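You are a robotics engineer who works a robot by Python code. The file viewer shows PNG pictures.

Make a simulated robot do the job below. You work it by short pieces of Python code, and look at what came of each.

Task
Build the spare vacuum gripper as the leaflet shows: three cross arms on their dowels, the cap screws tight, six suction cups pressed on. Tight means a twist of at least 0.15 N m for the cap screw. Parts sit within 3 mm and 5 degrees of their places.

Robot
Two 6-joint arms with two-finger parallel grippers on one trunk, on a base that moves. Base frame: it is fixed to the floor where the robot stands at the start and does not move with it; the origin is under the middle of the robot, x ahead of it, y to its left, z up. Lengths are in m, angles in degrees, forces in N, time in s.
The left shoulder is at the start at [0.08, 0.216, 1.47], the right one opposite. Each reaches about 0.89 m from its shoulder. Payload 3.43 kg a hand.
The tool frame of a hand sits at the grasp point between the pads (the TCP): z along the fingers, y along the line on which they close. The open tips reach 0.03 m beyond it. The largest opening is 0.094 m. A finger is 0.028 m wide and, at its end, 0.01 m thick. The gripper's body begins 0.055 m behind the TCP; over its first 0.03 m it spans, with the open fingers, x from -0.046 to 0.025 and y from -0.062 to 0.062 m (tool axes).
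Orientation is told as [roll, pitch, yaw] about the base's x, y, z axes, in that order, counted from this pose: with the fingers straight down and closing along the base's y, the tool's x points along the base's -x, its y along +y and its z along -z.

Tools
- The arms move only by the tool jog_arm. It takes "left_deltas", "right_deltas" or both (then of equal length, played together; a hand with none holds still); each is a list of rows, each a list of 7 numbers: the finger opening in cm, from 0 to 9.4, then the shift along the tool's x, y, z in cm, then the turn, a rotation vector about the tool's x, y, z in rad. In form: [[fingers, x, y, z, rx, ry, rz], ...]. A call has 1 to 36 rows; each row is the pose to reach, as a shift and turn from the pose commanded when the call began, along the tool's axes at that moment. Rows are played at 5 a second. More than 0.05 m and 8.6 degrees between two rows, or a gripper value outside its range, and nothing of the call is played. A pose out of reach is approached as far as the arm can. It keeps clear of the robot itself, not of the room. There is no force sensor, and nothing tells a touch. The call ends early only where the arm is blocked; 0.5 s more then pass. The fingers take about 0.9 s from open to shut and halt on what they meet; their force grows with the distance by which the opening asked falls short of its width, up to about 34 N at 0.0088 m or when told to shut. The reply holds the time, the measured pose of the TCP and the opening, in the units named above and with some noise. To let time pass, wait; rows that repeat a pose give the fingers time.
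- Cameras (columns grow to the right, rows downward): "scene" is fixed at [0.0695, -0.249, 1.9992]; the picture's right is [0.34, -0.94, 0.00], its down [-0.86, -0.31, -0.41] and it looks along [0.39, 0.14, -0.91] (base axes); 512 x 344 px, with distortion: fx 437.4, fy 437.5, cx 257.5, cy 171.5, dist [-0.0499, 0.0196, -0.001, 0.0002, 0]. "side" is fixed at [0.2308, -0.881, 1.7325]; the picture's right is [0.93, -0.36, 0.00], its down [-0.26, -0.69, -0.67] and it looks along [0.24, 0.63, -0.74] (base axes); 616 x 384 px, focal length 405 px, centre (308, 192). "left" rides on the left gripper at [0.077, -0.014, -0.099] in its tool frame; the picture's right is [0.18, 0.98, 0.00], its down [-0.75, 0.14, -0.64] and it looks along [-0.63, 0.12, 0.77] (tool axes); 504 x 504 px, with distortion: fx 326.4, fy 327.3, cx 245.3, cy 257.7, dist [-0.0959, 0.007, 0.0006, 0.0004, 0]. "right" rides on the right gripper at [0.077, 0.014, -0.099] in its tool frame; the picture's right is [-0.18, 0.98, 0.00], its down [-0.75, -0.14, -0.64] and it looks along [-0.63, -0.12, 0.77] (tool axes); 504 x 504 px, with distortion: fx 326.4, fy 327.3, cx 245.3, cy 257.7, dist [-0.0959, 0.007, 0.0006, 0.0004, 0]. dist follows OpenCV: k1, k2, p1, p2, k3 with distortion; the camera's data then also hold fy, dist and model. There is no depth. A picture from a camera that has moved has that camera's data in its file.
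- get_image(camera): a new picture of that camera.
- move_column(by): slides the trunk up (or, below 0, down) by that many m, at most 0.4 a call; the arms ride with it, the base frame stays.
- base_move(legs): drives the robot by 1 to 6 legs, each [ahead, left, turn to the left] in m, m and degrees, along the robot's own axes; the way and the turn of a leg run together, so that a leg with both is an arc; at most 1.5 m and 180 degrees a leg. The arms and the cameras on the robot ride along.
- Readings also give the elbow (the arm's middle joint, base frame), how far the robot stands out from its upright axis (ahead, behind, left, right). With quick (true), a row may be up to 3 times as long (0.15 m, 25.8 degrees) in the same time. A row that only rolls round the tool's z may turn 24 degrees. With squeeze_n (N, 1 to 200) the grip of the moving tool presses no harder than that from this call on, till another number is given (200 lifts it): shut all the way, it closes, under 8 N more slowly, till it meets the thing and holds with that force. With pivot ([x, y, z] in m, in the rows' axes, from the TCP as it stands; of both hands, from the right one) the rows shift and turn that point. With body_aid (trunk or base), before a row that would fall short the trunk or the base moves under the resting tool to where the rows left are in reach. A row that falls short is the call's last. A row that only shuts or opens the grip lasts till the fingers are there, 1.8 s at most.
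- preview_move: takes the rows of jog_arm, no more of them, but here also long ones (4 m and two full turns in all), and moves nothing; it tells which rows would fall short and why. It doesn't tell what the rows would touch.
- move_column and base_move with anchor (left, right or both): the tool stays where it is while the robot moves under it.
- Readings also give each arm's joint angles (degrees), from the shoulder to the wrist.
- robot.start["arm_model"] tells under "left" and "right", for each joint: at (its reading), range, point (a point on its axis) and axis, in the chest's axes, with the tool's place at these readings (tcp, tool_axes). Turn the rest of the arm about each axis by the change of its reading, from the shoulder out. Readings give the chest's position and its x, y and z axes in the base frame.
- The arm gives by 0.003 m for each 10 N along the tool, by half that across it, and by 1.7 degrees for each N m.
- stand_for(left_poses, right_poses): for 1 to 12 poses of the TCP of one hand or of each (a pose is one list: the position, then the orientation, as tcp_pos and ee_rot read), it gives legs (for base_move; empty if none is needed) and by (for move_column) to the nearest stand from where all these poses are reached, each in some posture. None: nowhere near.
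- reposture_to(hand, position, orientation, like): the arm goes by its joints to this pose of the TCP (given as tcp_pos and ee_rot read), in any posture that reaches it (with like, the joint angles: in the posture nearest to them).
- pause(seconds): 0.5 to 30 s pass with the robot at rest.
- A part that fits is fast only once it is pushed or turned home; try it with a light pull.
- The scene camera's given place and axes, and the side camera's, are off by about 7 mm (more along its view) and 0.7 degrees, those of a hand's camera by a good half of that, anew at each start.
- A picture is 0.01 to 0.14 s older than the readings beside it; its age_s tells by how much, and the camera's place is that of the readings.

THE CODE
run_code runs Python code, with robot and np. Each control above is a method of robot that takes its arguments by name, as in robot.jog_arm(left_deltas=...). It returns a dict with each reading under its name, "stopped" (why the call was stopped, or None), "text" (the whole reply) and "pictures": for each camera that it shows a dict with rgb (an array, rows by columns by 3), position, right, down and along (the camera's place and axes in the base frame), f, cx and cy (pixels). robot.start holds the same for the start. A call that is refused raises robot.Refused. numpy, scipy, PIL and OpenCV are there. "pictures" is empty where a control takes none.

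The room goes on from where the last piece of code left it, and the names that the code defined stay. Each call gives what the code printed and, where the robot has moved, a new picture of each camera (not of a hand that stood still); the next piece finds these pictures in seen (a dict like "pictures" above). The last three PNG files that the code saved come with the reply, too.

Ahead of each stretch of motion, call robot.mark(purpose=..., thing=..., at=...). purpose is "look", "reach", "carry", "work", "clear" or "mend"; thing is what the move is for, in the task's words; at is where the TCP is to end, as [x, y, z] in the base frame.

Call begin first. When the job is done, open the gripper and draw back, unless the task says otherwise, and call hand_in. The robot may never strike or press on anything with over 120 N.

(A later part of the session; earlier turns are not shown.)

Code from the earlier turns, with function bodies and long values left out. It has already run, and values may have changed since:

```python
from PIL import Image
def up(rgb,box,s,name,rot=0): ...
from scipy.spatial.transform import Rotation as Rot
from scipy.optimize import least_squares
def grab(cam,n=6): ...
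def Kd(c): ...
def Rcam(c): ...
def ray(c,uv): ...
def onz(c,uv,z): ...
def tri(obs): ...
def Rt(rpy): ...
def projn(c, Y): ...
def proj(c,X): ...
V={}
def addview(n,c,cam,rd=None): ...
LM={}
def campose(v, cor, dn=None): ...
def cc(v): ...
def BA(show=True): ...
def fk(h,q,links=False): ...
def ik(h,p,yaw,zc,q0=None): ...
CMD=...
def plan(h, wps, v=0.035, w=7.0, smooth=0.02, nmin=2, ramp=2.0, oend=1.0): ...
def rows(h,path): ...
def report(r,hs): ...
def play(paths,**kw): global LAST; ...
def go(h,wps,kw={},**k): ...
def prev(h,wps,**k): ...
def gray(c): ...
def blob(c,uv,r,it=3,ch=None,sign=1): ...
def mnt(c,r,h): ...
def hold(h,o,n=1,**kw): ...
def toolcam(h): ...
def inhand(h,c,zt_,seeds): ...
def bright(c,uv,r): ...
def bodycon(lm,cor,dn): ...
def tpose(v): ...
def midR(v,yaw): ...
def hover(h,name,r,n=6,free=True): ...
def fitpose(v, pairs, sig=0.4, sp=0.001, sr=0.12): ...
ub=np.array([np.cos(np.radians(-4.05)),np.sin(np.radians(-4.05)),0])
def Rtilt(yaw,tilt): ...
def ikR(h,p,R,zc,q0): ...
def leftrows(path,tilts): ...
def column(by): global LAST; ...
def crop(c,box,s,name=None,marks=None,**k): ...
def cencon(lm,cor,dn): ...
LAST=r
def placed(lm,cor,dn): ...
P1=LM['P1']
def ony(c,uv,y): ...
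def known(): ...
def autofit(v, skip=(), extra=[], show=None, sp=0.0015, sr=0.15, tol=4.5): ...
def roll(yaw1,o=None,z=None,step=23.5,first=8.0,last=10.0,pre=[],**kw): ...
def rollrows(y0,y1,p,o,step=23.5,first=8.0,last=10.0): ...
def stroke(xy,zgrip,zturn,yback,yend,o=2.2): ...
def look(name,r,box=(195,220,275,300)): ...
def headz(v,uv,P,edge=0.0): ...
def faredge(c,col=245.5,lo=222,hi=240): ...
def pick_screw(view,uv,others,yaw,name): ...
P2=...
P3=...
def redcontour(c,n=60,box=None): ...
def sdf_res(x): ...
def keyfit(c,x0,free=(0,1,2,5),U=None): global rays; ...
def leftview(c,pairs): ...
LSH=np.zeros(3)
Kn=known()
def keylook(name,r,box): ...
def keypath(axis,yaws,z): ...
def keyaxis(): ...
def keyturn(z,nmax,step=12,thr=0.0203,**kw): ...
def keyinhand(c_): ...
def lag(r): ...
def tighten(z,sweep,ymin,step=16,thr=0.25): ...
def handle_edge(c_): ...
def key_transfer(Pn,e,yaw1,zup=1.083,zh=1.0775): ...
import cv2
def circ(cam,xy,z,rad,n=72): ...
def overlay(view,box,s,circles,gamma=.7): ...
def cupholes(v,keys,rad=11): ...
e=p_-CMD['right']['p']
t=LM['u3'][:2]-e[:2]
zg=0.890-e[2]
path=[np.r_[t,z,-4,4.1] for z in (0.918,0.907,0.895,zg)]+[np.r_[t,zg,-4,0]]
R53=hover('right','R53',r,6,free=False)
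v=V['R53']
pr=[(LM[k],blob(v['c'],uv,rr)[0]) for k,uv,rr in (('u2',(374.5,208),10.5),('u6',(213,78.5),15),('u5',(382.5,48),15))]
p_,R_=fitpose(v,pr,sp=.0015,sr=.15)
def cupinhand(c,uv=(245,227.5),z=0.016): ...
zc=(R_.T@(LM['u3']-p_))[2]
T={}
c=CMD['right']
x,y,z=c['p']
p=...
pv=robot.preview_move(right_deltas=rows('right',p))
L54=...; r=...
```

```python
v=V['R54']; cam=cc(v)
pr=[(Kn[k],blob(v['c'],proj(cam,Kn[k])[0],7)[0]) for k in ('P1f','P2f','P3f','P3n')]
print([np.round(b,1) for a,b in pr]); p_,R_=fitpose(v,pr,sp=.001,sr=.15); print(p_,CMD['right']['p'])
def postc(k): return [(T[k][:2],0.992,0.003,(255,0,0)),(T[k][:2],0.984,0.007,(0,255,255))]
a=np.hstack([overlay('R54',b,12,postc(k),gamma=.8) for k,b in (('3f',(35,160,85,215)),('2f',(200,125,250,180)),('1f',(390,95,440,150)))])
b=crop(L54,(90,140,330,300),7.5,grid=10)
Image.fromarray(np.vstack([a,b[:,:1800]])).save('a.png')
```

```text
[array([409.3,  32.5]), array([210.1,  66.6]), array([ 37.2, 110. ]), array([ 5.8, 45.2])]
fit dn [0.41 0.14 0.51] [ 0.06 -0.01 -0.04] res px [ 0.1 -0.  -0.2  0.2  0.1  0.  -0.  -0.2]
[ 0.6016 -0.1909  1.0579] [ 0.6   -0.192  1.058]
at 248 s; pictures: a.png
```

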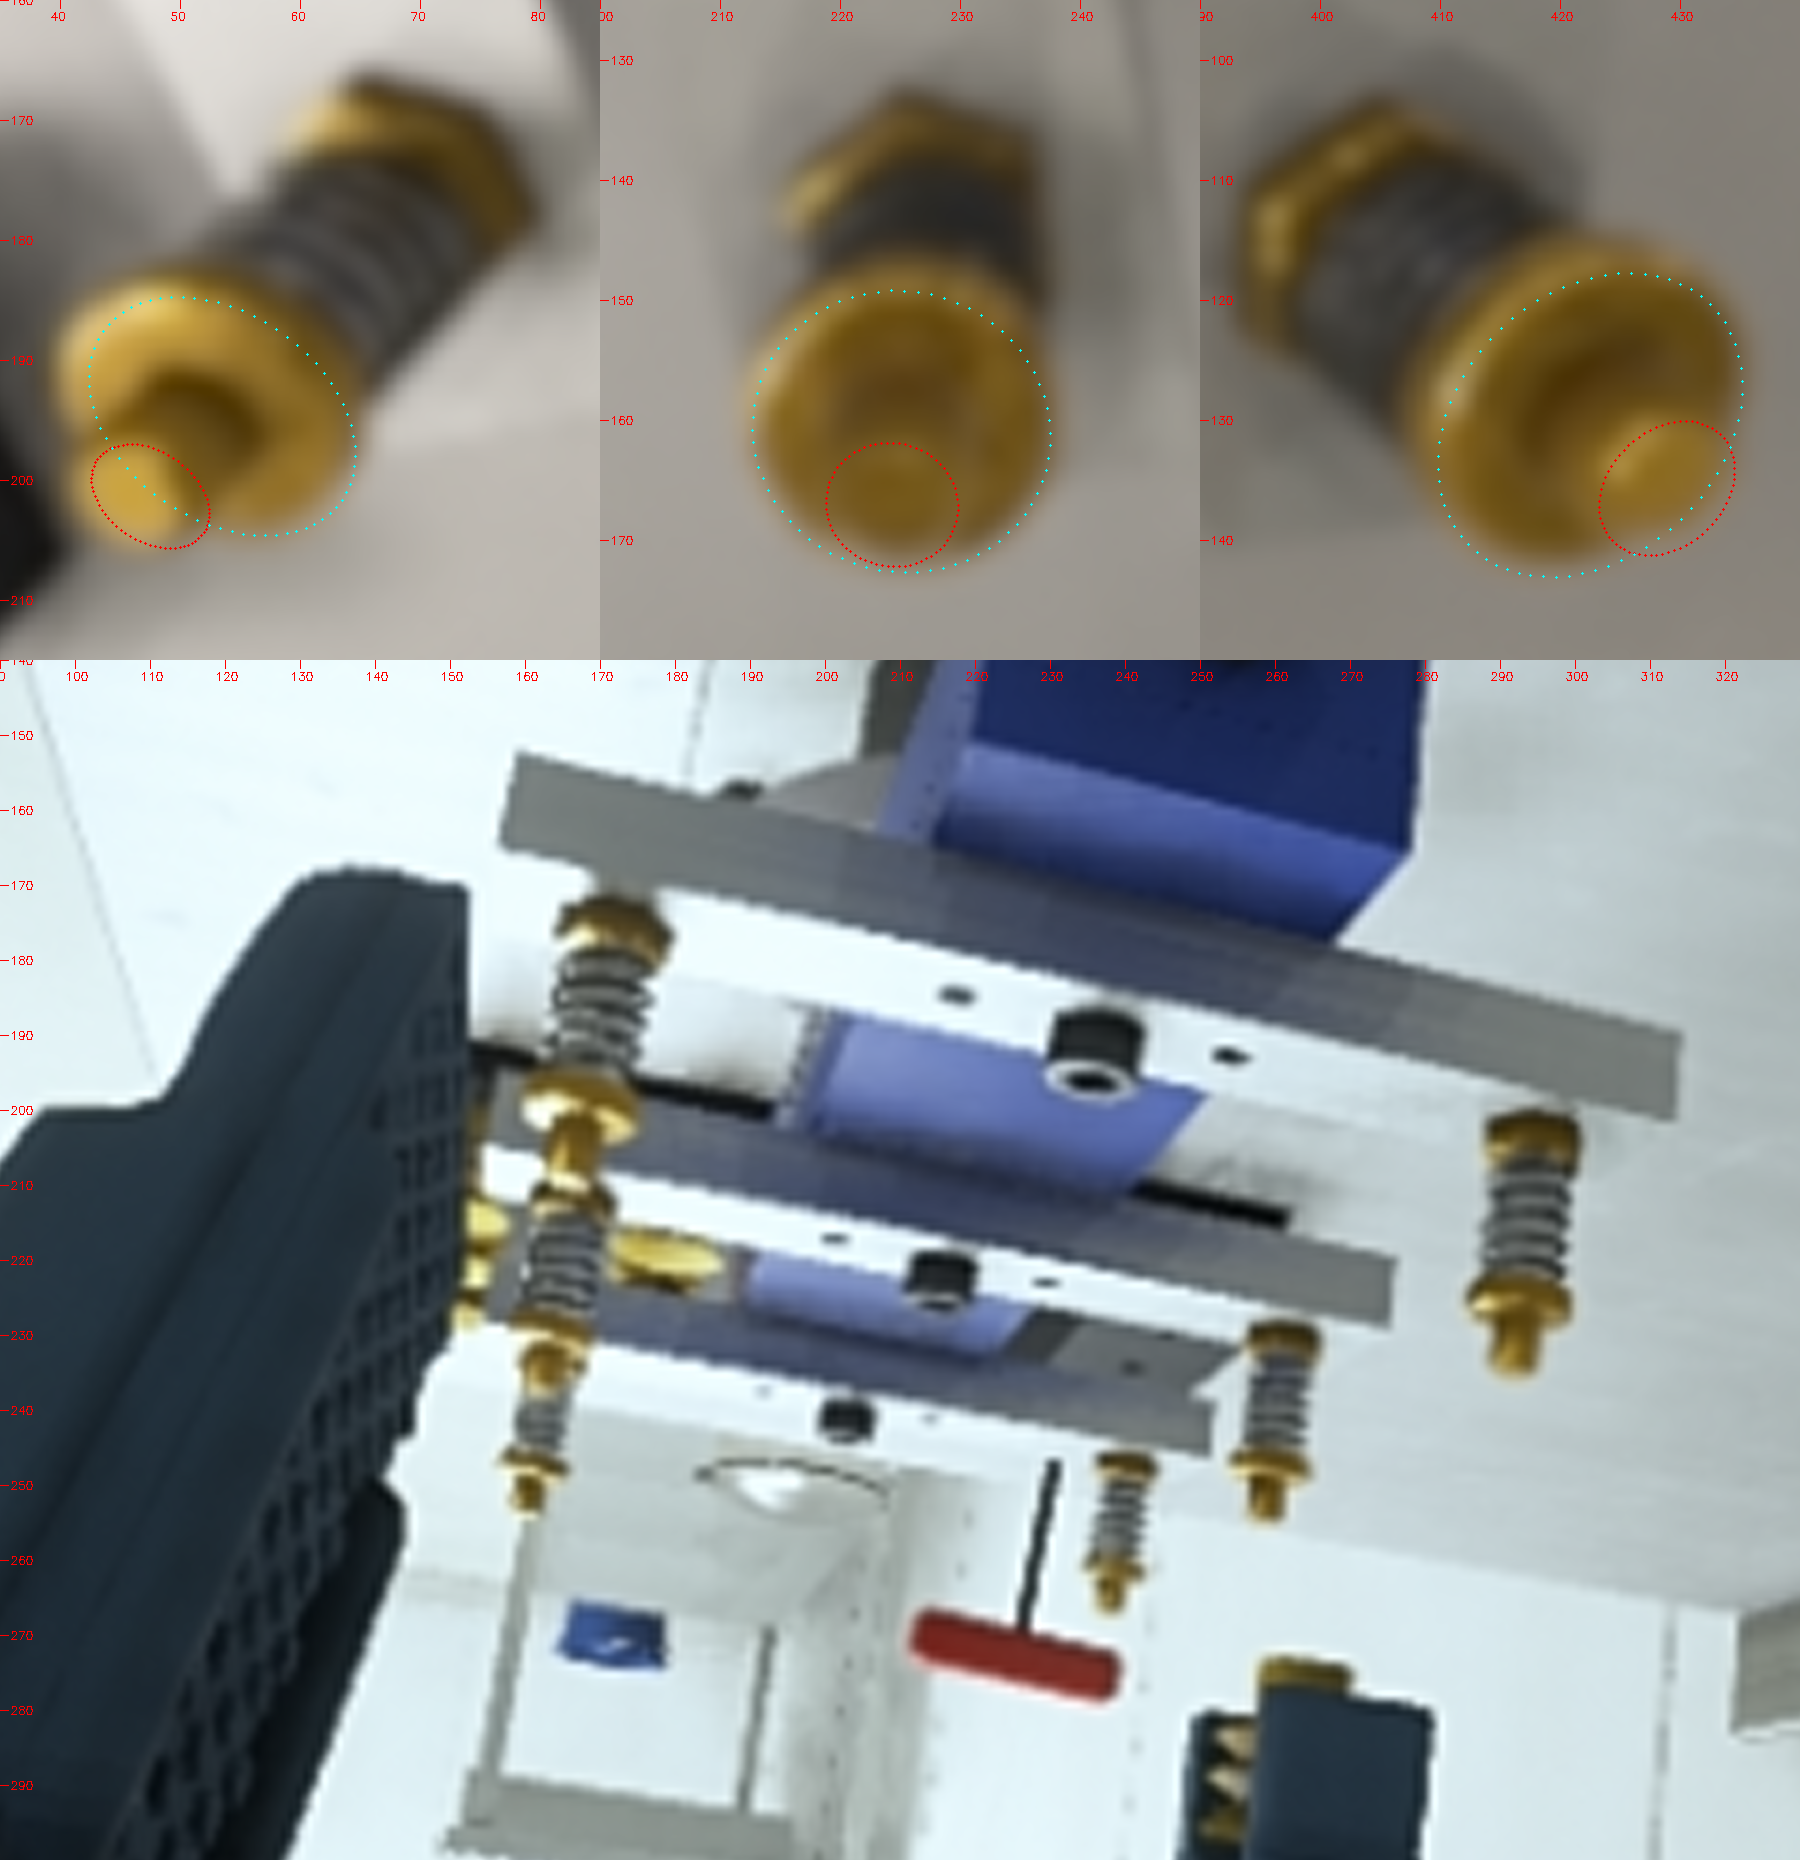

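```python
r0=LAST; e0=p_-CMD['right']['p']
robot.mark(purpose='carry',thing='first suction cup to the far post of the left cross arm',at=[0.600,-0.092,1.058])
r=robot.base_move(legs=[[-0.001,0.0995,0]]); LAST=r
print(r['stopped'],r0['robot x, y, heading'],r['robot x, y, heading'],r['chest position'])
d=np.array(r['right_tcp_pos'])-np.array(r0['right_tcp_pos']); dl=np.array(r['left_tcp_pos'])-np.array(r0['left_tcp_pos']); print(d,dl,r['right_ee_rot'],r['right_joint angles'])
R55=hover('right','R55',r,6,free=False); L55=grab('left',6)
v=V['R55']; cam=cc(v)
pr=[(Kn[k],blob(v['c'],proj(cam,Kn[k])[0],7)[0]) for k in ('P1f','P2f','P2n') if 8<proj(cam,Kn[k])[0][1] and 8<proj(cam,Kn[k])[0][0]]
print([np.round(b,1) for a,b in pr]); p_,R_=fitpose(v,pr,sp=.0015,sr=.15); print(p_,Rot.from_matrix(R_@Rt([0,0,0]).T).as_euler('xyz',degrees=True))
a=overlay('R55',(195,120,295,280),8,postc('1f'),gamma=.8)
b=crop(L55,(130,180,330,380),6.4,grid=10)
Image.fromarray(np.hstack([a,b[:1280]])).save('a.png')
```

```text
None [-0.0337, -0.2366, -0.2] [-0.0359, -0.1382, -0.0] [-0.0355, -0.1345, 1.5038]
[0.0005 0.103  0.001 ] [-0.0017  0.1007 -0.0006] [-0.3, 0.2, -3.9] [-25.3, 48.9, 0.0, 42.4, 0.0, -91.5, 29.2]
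[array([226.1,  77.8]), array([ 54.3, 118.2]), array([23.7, 54.3])]
fit dn [-0.11 -0.14 -0.66] [ 0.02 -0.02 -0.06] res px [-0.1  0.1 -0.1  0.1  0.1 -0.2]
[ 0.6016 -0.0881  1.0577] [-0.2796  0.178  -3.9649]
at 250 s; pictures: scene, right, left, side
```

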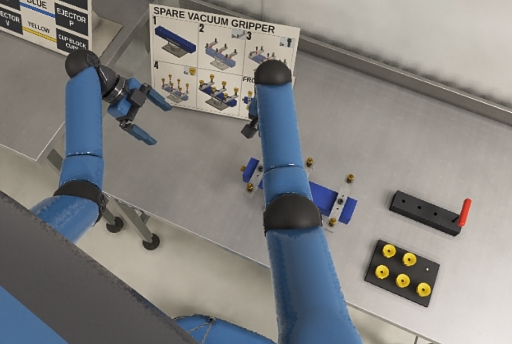

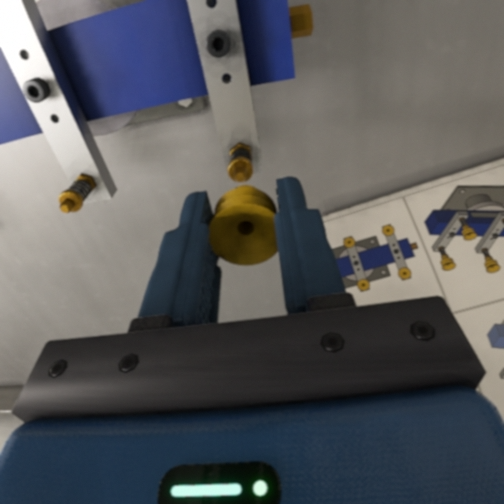

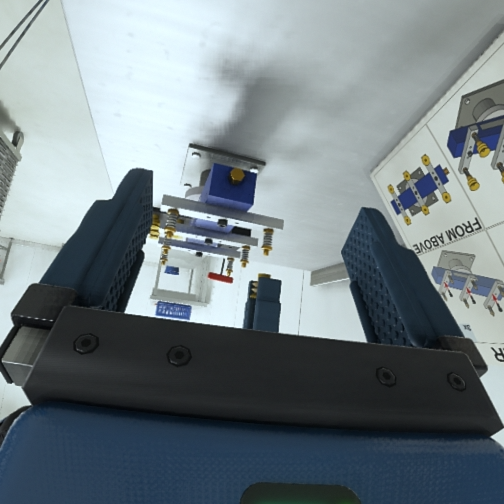

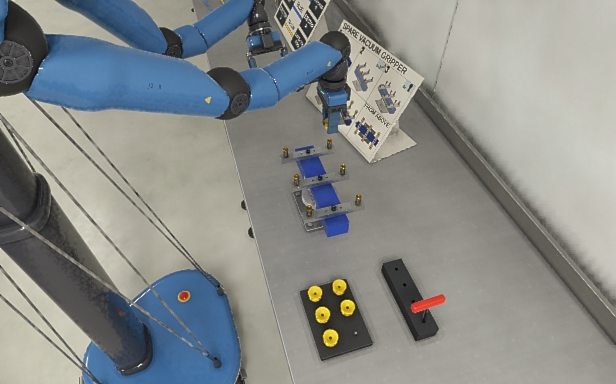

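```python
CMD['right']['p']=p_-e0; print(CMD['right']['p'])
CMD['left']['p']=CMD['left']['p']+[-0.0007,0.102,0]; LSH=LSH+np.array([-0.0007,0.102,0])
tcam=toolcam('right')
def tcirc(x,y,z,rad,n=90,a0=0,a1=2*np.pi):
    a=np.linspace(a0,a1,n); return proj(tcam,np.c_[x+rad*np.cos(a),y+rad*np.sin(a),np.full(n,z)])
def cupfit(c,x0=(0.0008,0,0.0104),show=True):
    # edge fit of rim (far arc against background, near arc by brightness step), lower bellows arc and bore
    im=c.get('f64',c['rgb']).astype(np.float32); yel=(im[...,0]+im[...,1])/2-im[...,2]; g=im[...,:2].mean(2)
    x=np.array(x0,float)
    spec=[(0.016,0,np.radians(125),np.radians(235),yel,-1),(0.0145,0.017,np.radians(-45),np.radians(45),yel,-1),(0.0033,0.006,0,2*np.pi,g,1)]
    for it in range(4):
        obs=[]
        for rad,dz,a0,a1,I,sg in spec:
            u=tcirc(x[0],x[1],x[2]+dz,rad,24,a0,a1); u2=tcirc(x[0],x[1],x[2]+dz,rad*1.02,24,a0,a1); n=(u2-u); n/=np.linalg.norm(n,axis=1)[:,None]
            s=np.arange(-3.5,3.6,.25); P=u[:,None]+s[None,:,None]*n[:,None]
            pr=cv2.remap(I,P[...,0].astype(np.float32),P[...,1].astype(np.float32),cv2.INTER_CUBIC); d=np.clip(sg*np.gradient(pr,axis=1),0,None)**3
            off=(d*s).sum(1)/(d.sum(1)+1e-9); obs.append((u+off[:,None]*n,n))
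        def f(p): return np.concatenate([((tcirc(p[0],p[1],p[2]+dz,rad+(p[3] if k==2 else p[4] if k==1 else 0),24,a0,a1)-o)*n).sum(1) for k,((rad,dz,a0,a1,I,sg),(o,n)) in enumerate(zip(spec,obs))]+[[(p[3])/.0003,p[4]/.0001]])
        s_=least_squares(f,np.r_[x,0,0],x_scale=1e-3,loss='soft_l1',f_scale=.4); x=s_.x[:3]
    print('cup rim centre in tool mm',np.round(s_.x*1000,2),'rms',np.round(np.sqrt(np.mean(s_.fun**2)),2))
    return x
cx=cupfit(R53); cx=cupfit(R55)
def cupover(c,x,box=(195,150,295,280),s=9,extra=None):
    im=np.ascontiguousarray(crop(c,box,s,grid=10,gamma=.6))
    for rad,dz,col in ((0.016,0,(255,0,0)),(0.0145,0.017,(0,255,0)),(0.0033,0.006,(255,0,0))):
        for q in (tcirc(x[0],x[1],x[2]+dz,rad)-np.array(box[:2])+.5)*s-.5: cv2.circle(im,(int(round(q[0])),int(round(q[1]))),1,col,-1)
    if extra is not None:
        for u in extra:
            for q in (u-np.array(box[:2])+.5)*s-.5: cv2.circle(im,(int(round(q[0])),int(round(q[1]))),1,(0,255,255),-1)
    return im
T['1f'][:2]=(0.5999,-0.0912); T['2f'][:2]=(0.5921,-0.2005); T['3f'][:2]=(0.5846,-0.3112)
cam=cc(V['R55'])
a=cupover(R55,cx,(195,135,295,275),9,[circ(cam,T['1f'],0.992,.003),circ(cam,T['1f'],0.984,.007)])
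b=crop(L55,(230,200,300,320),10.5,grid=10)
Image.fromarray(np.hstack([a,b[:1260]])).save('a.png')
```

```text
[ 0.6    -0.0893  1.0578]
cup rim centre in tool mm [ 0.48 -0.06 10.25  0.24 -0.01] rms 0.38
cup rim centre in tool mm [-0.72 -0.18 11.93  0.31 -0.02] rms 0.54
at 250 s; pictures: a.png
```

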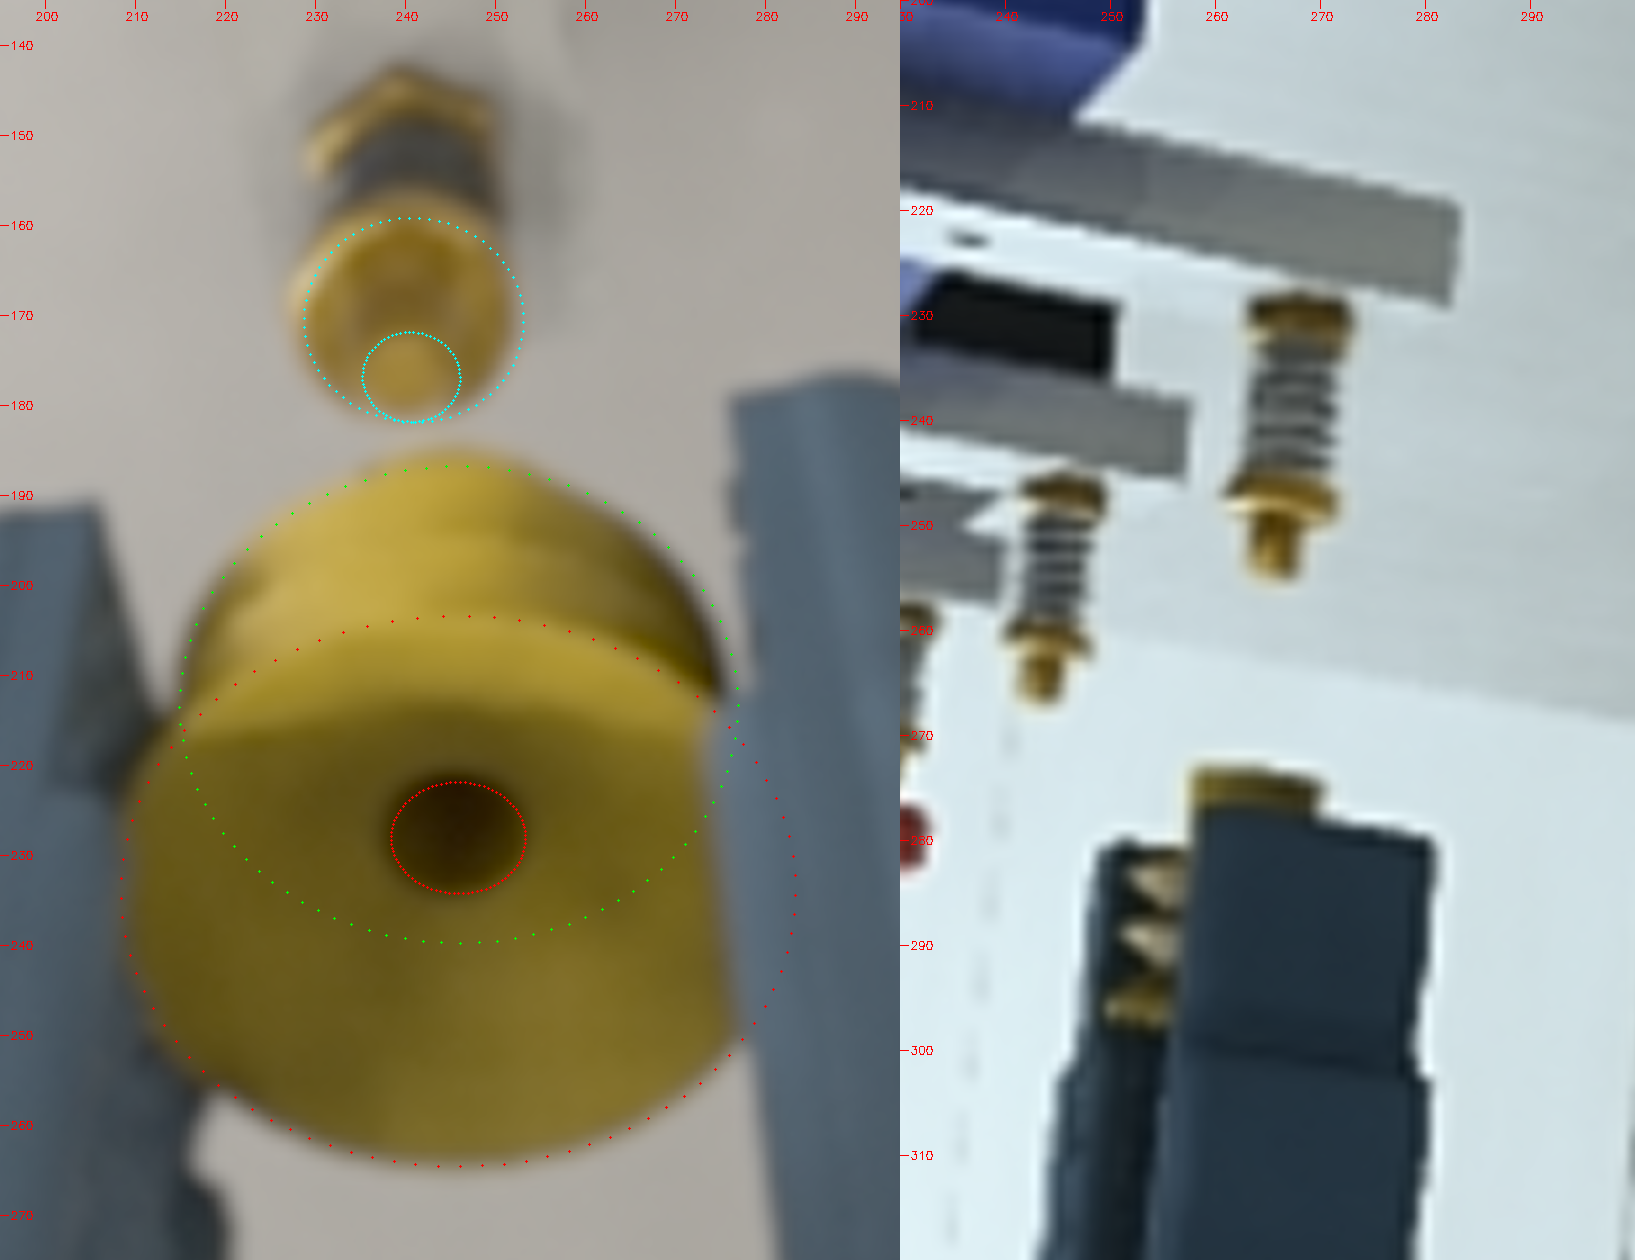

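```python
CB=np.array([0.0005,-0.0001,0.0418])
post=onz(cc(V['R55']),(240.3,176.2),0.992); cup=p_+R_@CB; d=post-cup; print(post,cup,d*1000)
c=CMD['right']; t=c['p']+d+[0,0,0.003]
robot.mark(purpose='carry',thing='first suction cup onto its post',at=list(map(float,t)))
r=play({'right':[np.r_[t[:2],t[2]+dz,-4,0] for dz in (0.014,0.005,0)]})
R56=hover('right','R56',r,6,free=False); L56=grab('left',8)
v=V['R56']; cam=cc(v)
pr=[(Kn[k],blob(v['c'],proj(cam,Kn[k])[0],7.5)[0]) for k in ('P1f','P1n','P2f','P2n') if 8<proj(cam,Kn[k])[0][1] and 8<proj(cam,Kn[k])[0][0]]
p_,R_=fitpose(v,pr,sp=.0015,sr=.15); print(p_,'post-cup',(post-(p_+R_@CB))*1000)
cam=cc(v)
a=crop(R56,(195,135,295,275),9,grid=10,gamma=.6,marks=[proj(cam,np.r_[post[:2],0.9575])[0]])
b=crop(L56,(240,220,290,290),18,grid=10)
Image.fromarray(np.hstack([a,b[:1260]])).save('a.png')
```

```text
[ 0.5997 -0.0911  0.992 ] [ 0.6009 -0.0884  1.0159] [ -1.191   -2.7147 -23.9445]
right t 251.5 pos [0.5985, -0.0912, 1.0393] rot [-0.1, 0.1, -3.9] open 0.0299 | meas-cmd mm [-0.3  0.8  2.4] dyaw 0.1 q [-25.3, 49.1, 0.0, 38.4, 0.0, -87.7, 29.2] chest 1.5039
fit dn [ 0.78 -2.06 -1.53] [ 0.02 -0.05 -0.09] res px [-0.2  0.2 -0.1  0.1  0.2 -0.2]
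[ 0.5993 -0.0933  1.0378] post-cup [ 1.009   2.2635 -3.9718]
at 252 s; pictures: scene, right, left, side, a.png
```

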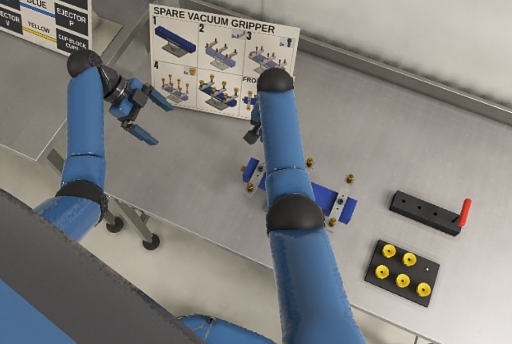

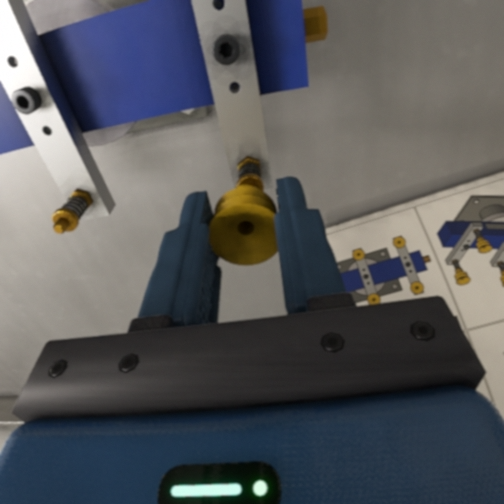

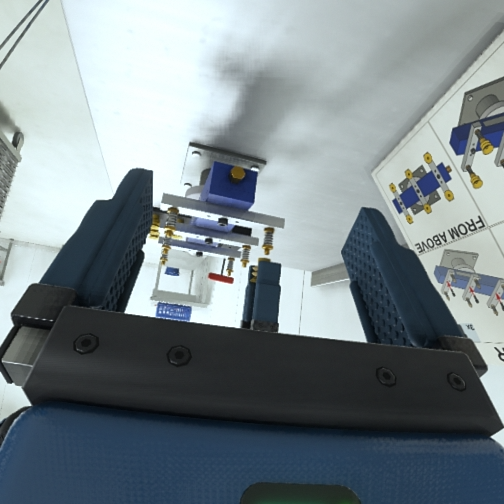

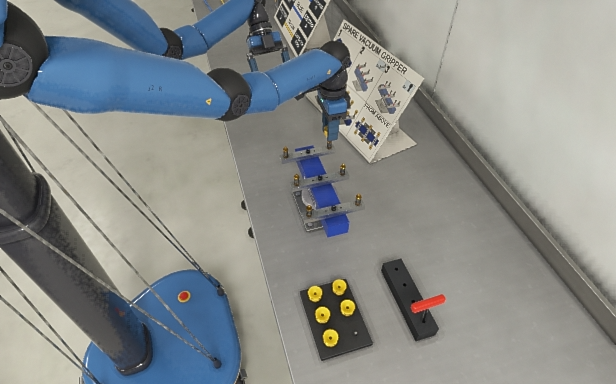

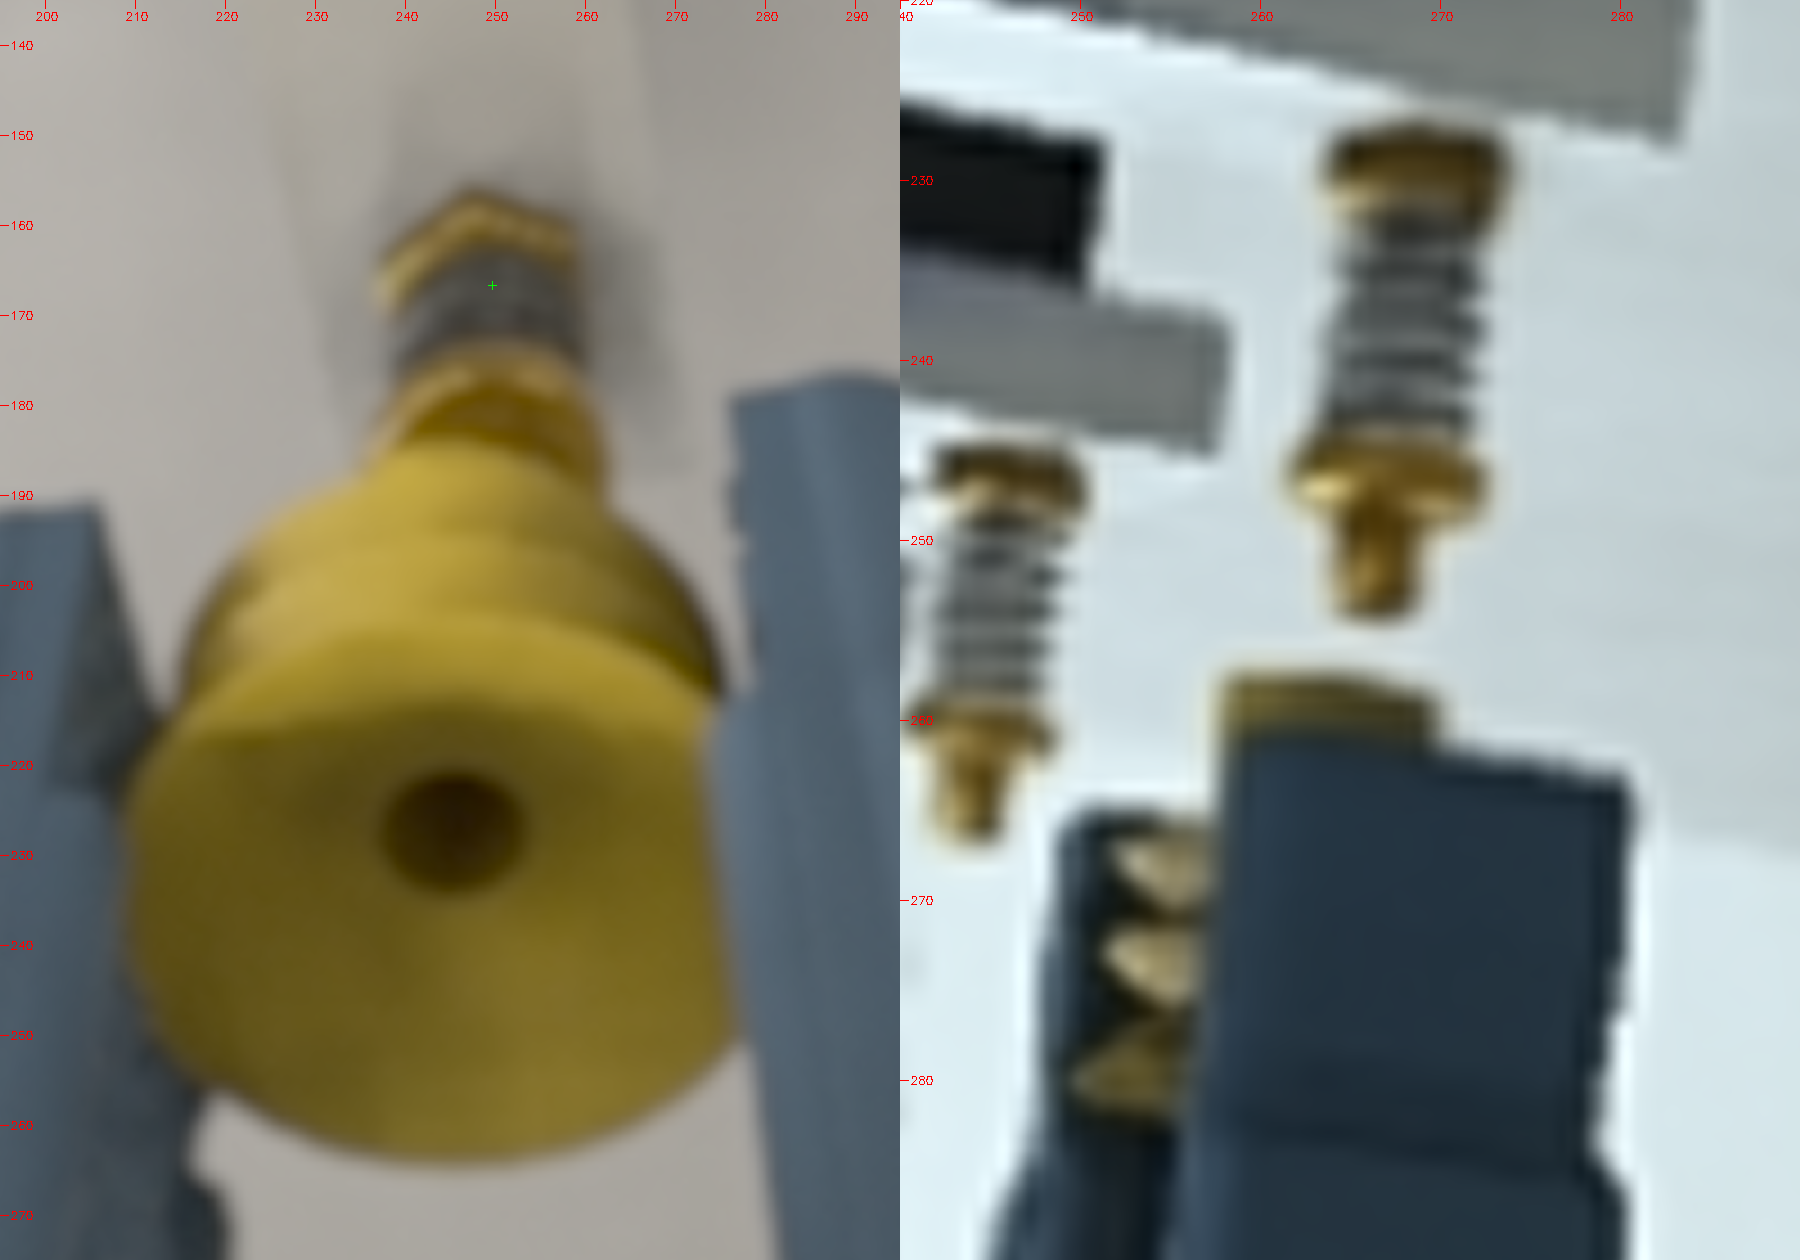

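```python
def postfit(name,r,post,CBv=None,sp=.0015):
    c=hover('right',name,r,6,free=False); v=V[name]
    for it in range(2):
        cam=cc(v); pr=[]
        for k in ('P1f','P1n','P2f','P2n','P3f','P3n'):
            uv=proj(cam,Kn[k])[0]
            if 9<uv[1]<300 and 9<uv[0]<495 and not (130<uv[0]<355 and uv[1]>170): pr.append((Kn[k],blob(c,uv,7.5)[0]))
        if it==0:
            import io,contextlib
            with contextlib.redirect_stdout(io.StringIO()): fitpose(v,pr,sp=sp,sr=.15)
        else: p_,R_=fitpose(v,pr,sp=sp,sr=.15)
    d=post-(p_+R_@(CB if CBv is None else CBv)); print(name,'tcp',np.round(p_,4),'tcp-cmd',np.round((p_-CMD['right']['p'])*1000,1),'post-cup mm',np.round(d*1000,2)); return c,p_,R_,d
R57,p_,R_,d=postfit('R57',r,post); L57=grab('left',8)
def postview(name,post,L,lbox):
    cam=cc(V[name]); im=np.ascontiguousarray(crop(V[name]['c'],(205,140,285,270),9,grid=10,gamma=.6))
    for z,rad in ((0.984,.007),(0.9815,.007),(0.9575,0.006)):
        for q in (circ(cam,post,z,rad)-np.array([205,140])+.5)*9-.5: cv2.circle(im,(int(round(q[0])),int(round(q[1]))),1,(0,255,255),-1)
    b=crop(L,lbox,1170/(lbox[3]-lbox[1]),grid=10); h=min(len(b),len(im))
    Image.fromarray(np.hstack([im[:h],b[:h]])).save('a.png')
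postview('R57',post,L57,(240,220,290,285))
```

```text
fit dn [ 0.78 -2.05 -1.52] [ 0.02 -0.05 -0.09] res px [-0.2  0.2 -0.1  0.1  0.2 -0.2]
R57 tcp [ 0.5993 -0.0933  1.0378] tcp-cmd [ 0.5 -1.3  0.9] post-cup mm [ 1.01  2.25 -3.98]
at 252 s; pictures: a.png
```

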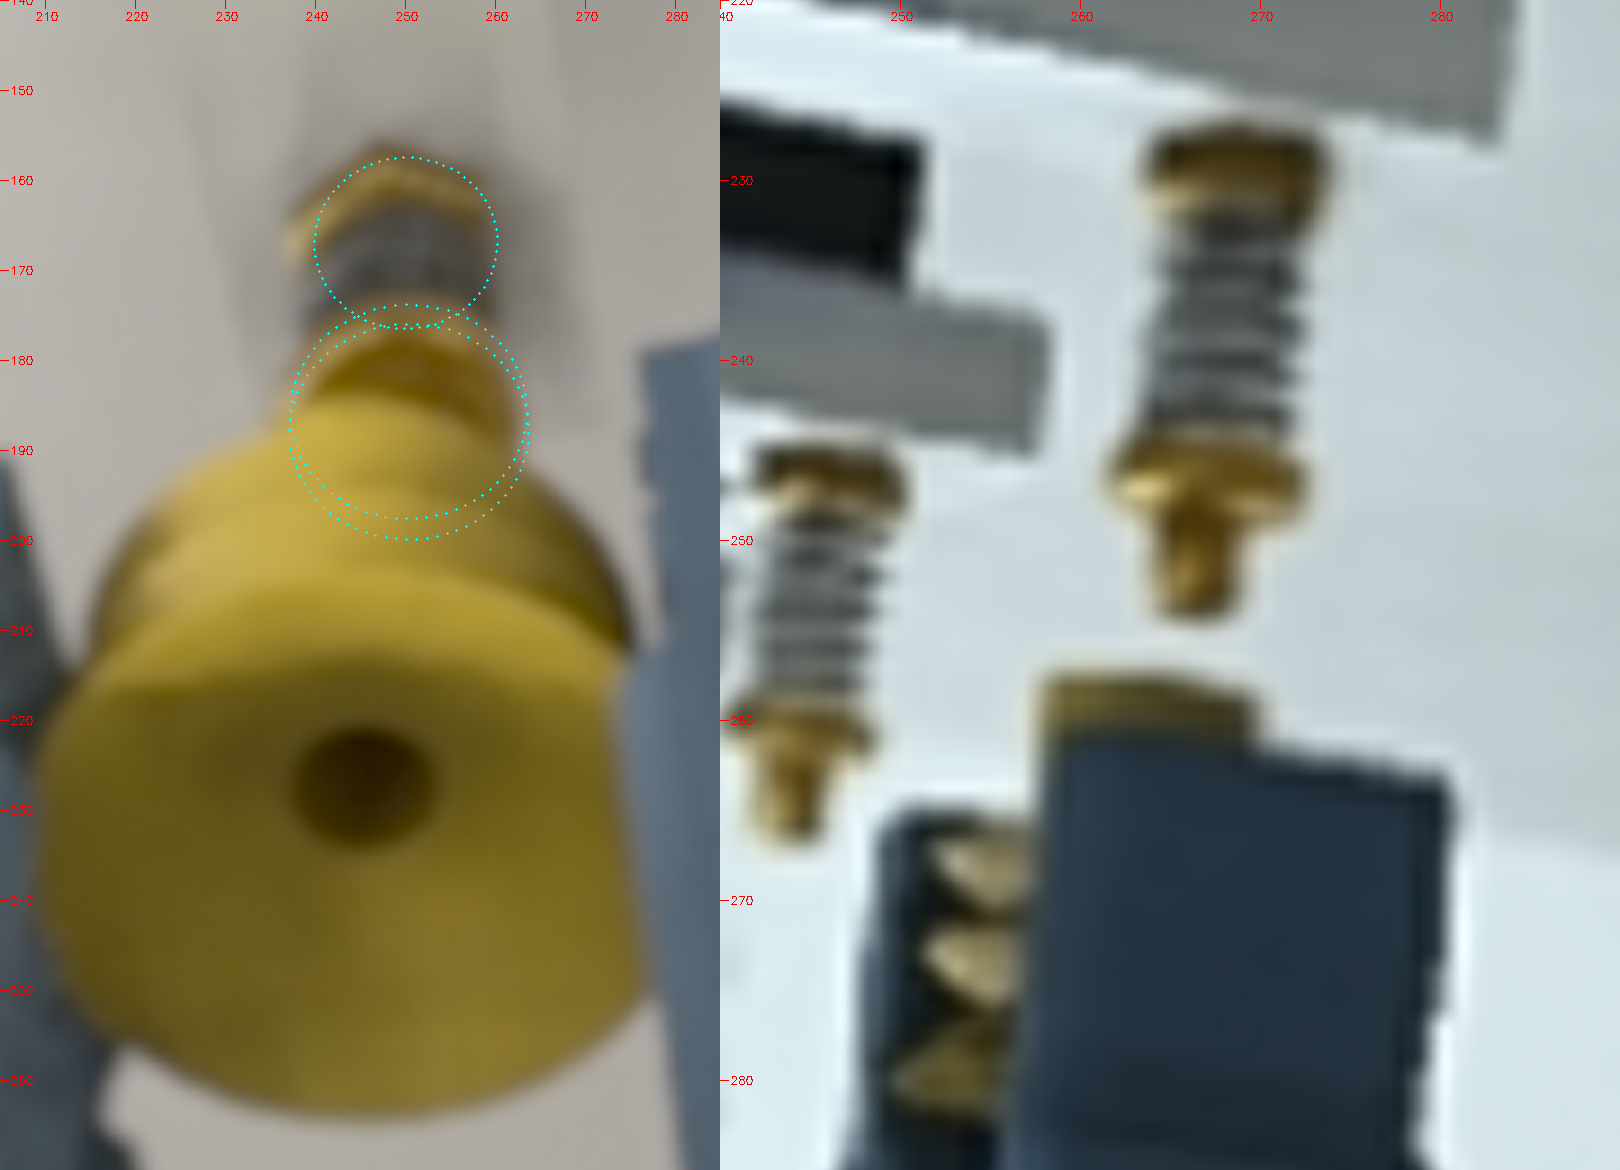

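```python
def leftcam(L,verbose=True):
    v=dict(c=L,cam='left',p=V['L21']['p'].copy(),R=V['L21']['R'].copy())
    v['p']=v['p']+[0,0,LAST['chest position'][2]-1.4489]+LSH
    return v
vl=leftcam(L57); cam=cc(vl)
print({k:np.round(proj(cam,Kn[k])[0],1) for k in ('P1f','P1n','P2f','P2n','P3f','P3n')}, {k:np.round(proj(cam,T[k])[0],1) for k in T})
crop(L57,(150,195,290,285),13,'a.png',grid=10,marks=[proj(cam,Kn[k])[0] for k in ('P1f','P1n','P2f','P2n','P3f','P3n')]+[proj(cam,T[k])[0] for k in T]);
```

```text
{'P1f': array([237.8, 222.1]), 'P1n': array([209.3, 216.4]), 'P2f': array([221. , 241.1]), 'P2n': array([197.9, 236.8]), 'P3f': array([209.6, 253.9]), 'P3n': array([190.3, 250.5])} {'1f': array([267.6, 253.8]), '1n': array([169.7, 235.9]), '2f': array([244.9, 266.5]), '2n': array([165.8, 252.9]), '3f': array([229.7, 275.1]), '3n': array([163.6, 264.3])}
at 252 s; pictures: a.png
```

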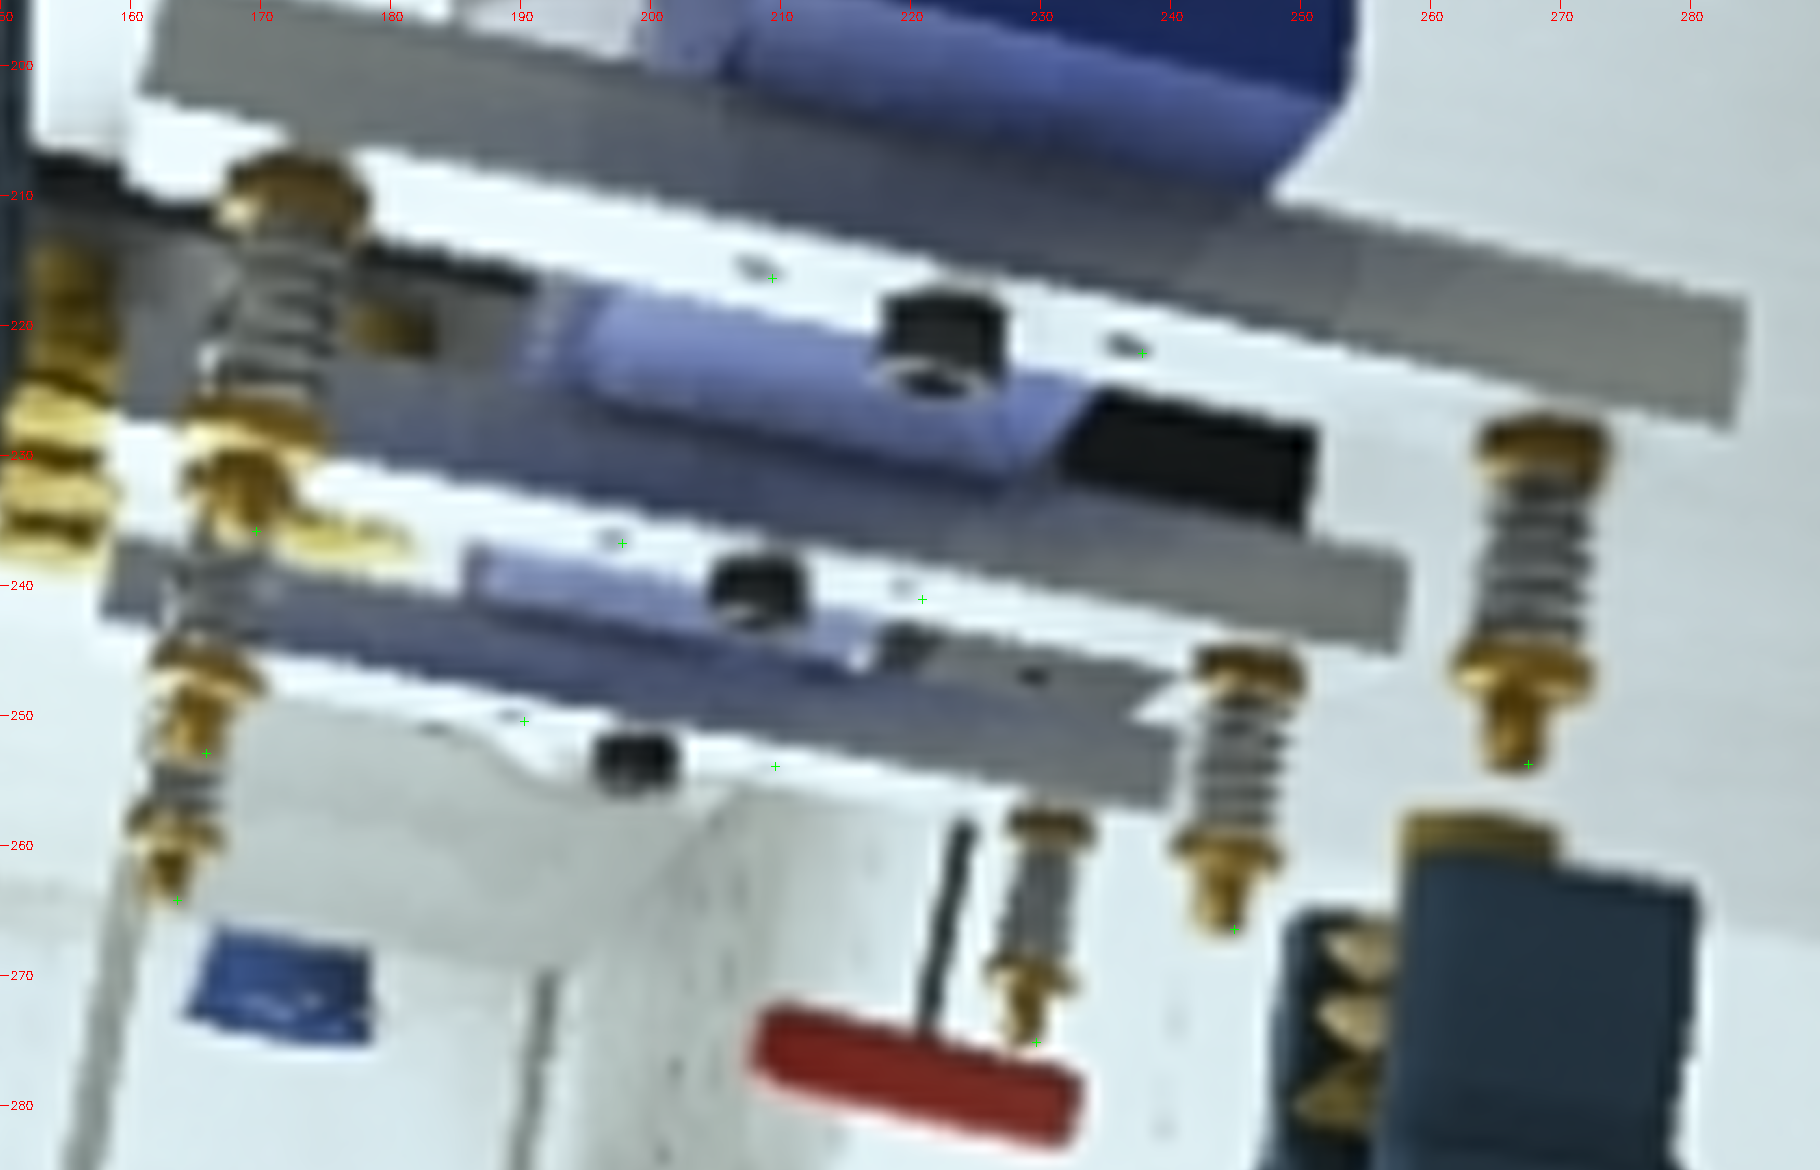

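```python
prs=[(Kn['P1f'],(236.6,221.5)),(Kn['P1n'],(208.1,215.6)),(Kn['P2n'],(197.0,236.3)),(Kn['P2f'],(219.5,240.2)),(Kn['P3n'],(189.4,250.0)),(T['1f'],(266.3,253.5)),(T['2f'],(243.8,266.2)),(T['3f'],(228.6,275.0)),(T['3n'],(162.6,263.9))]
fitpose(vl,prs,sp=0.003,sr=0.2); LC=cc(vl)
def leftover(L,LC,box,s,circles):
    im=np.ascontiguousarray(crop(L,box,s,grid=10))
    for xy,z,rad,col in circles:
        for q in (circ(LC,xy,z,rad,50)-np.array(box[:2])+.5)*s-.5: cv2.circle(im,(int(round(q[0])),int(round(q[1]))),1,col,-1)
    return im
def cupcircles(b): return [(b,b[2],0.0078,(255,0,0)),(b,b[2]+0.0144,0.0145,(255,0,0)),(b,b[2]+0.0215,0.0145,(255,0,0)),(b,b[2]+0.0314,0.016,(255,0,0))]
def postcircles(q): return [(q,0.992,0.003,(0,160,255)),(q,0.984,0.007,(0,160,255))]
cup=p_+R_@CB
Image.fromarray(np.hstack([leftover(L57,LC,(242,235,287,290),20,cupcircles(cup)+postcircles(T['1f'])),leftover(L57,LC,(242,235,287,290),20,cupcircles(cup+[-.001,0,.0015])+postcircles(T['1f']))])).save('a.png')
```

```text
fit dn [ 1.6  -0.35  0.46] [0.01 0.06 0.06] res px [-0.   0.  -0.   0.1 -0.2 -0.   0.4  0.4 -0.1  0.1  0.  -0.2  0.  -0.1  0.1 -0.2 -0.1 -0.1]
at 252 s; pictures: a.png
```

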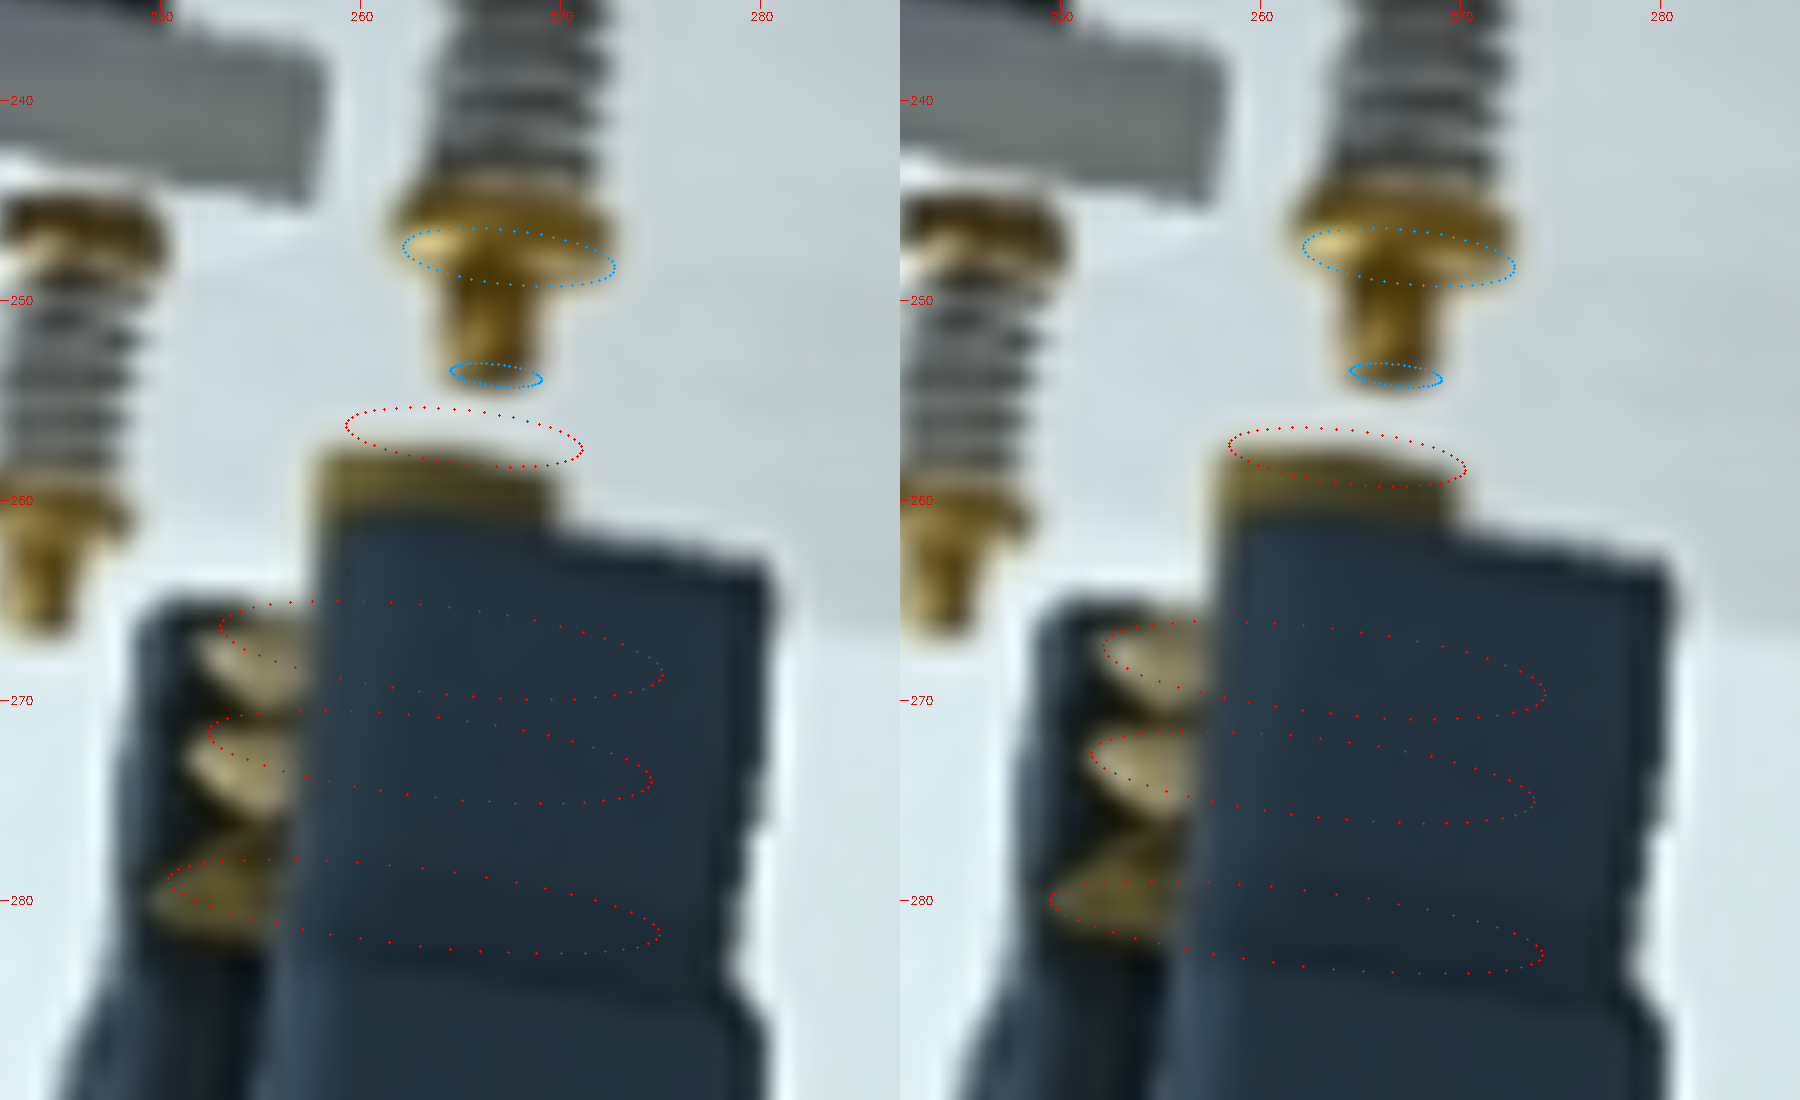

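```python
CB=np.array([0.0005,-0.0001,0.041]); post=np.array([0.5997,-0.0915,0.992])
c=CMD['right']; t=c['p']+[0.0018,0.0018,0]
robot.mark(purpose='carry',thing='first suction cup onto its post',at=[float(t[0]),float(t[1]),1.029])
r=play({'right':[np.r_[t[:2],z,-4,0] for z in (1.0355,1.0335,1.031,1.029)]})
R58,p_,R_,d=postfit('R58',r,post,sp=.001); L58=grab('left',8); cupfit(R58)
postview('R58',post,L58,(240,220,290,285))
```

```text
right t 252.7 pos [0.6012, -0.0894, 1.03] rot [-0.1, 0.1, -3.9] open 0.0299 | meas-cmd mm [0.6 0.8 1. ] dyaw 0.1 q [-25.4, 50.5, 0.0, 34.3, 0.0, -84.9, 29.3] chest 1.5039
fit dn [-0.34 -1.92 -0.21] [-0.01  0.   -0.04] res px [-0.1  0.1  0.  -0.2]
R58 tcp [ 0.6009 -0.0913  1.0298] tcp-cmd [ 0.3 -1.1  0.8] post-cup mm [-0.58 -0.04  3.21]
cup rim centre in tool mm [-0.22 -0.07 11.31  0.3  -0.  ] rms 0.65
at 253 s; pictures: scene, right, side, a.png
```

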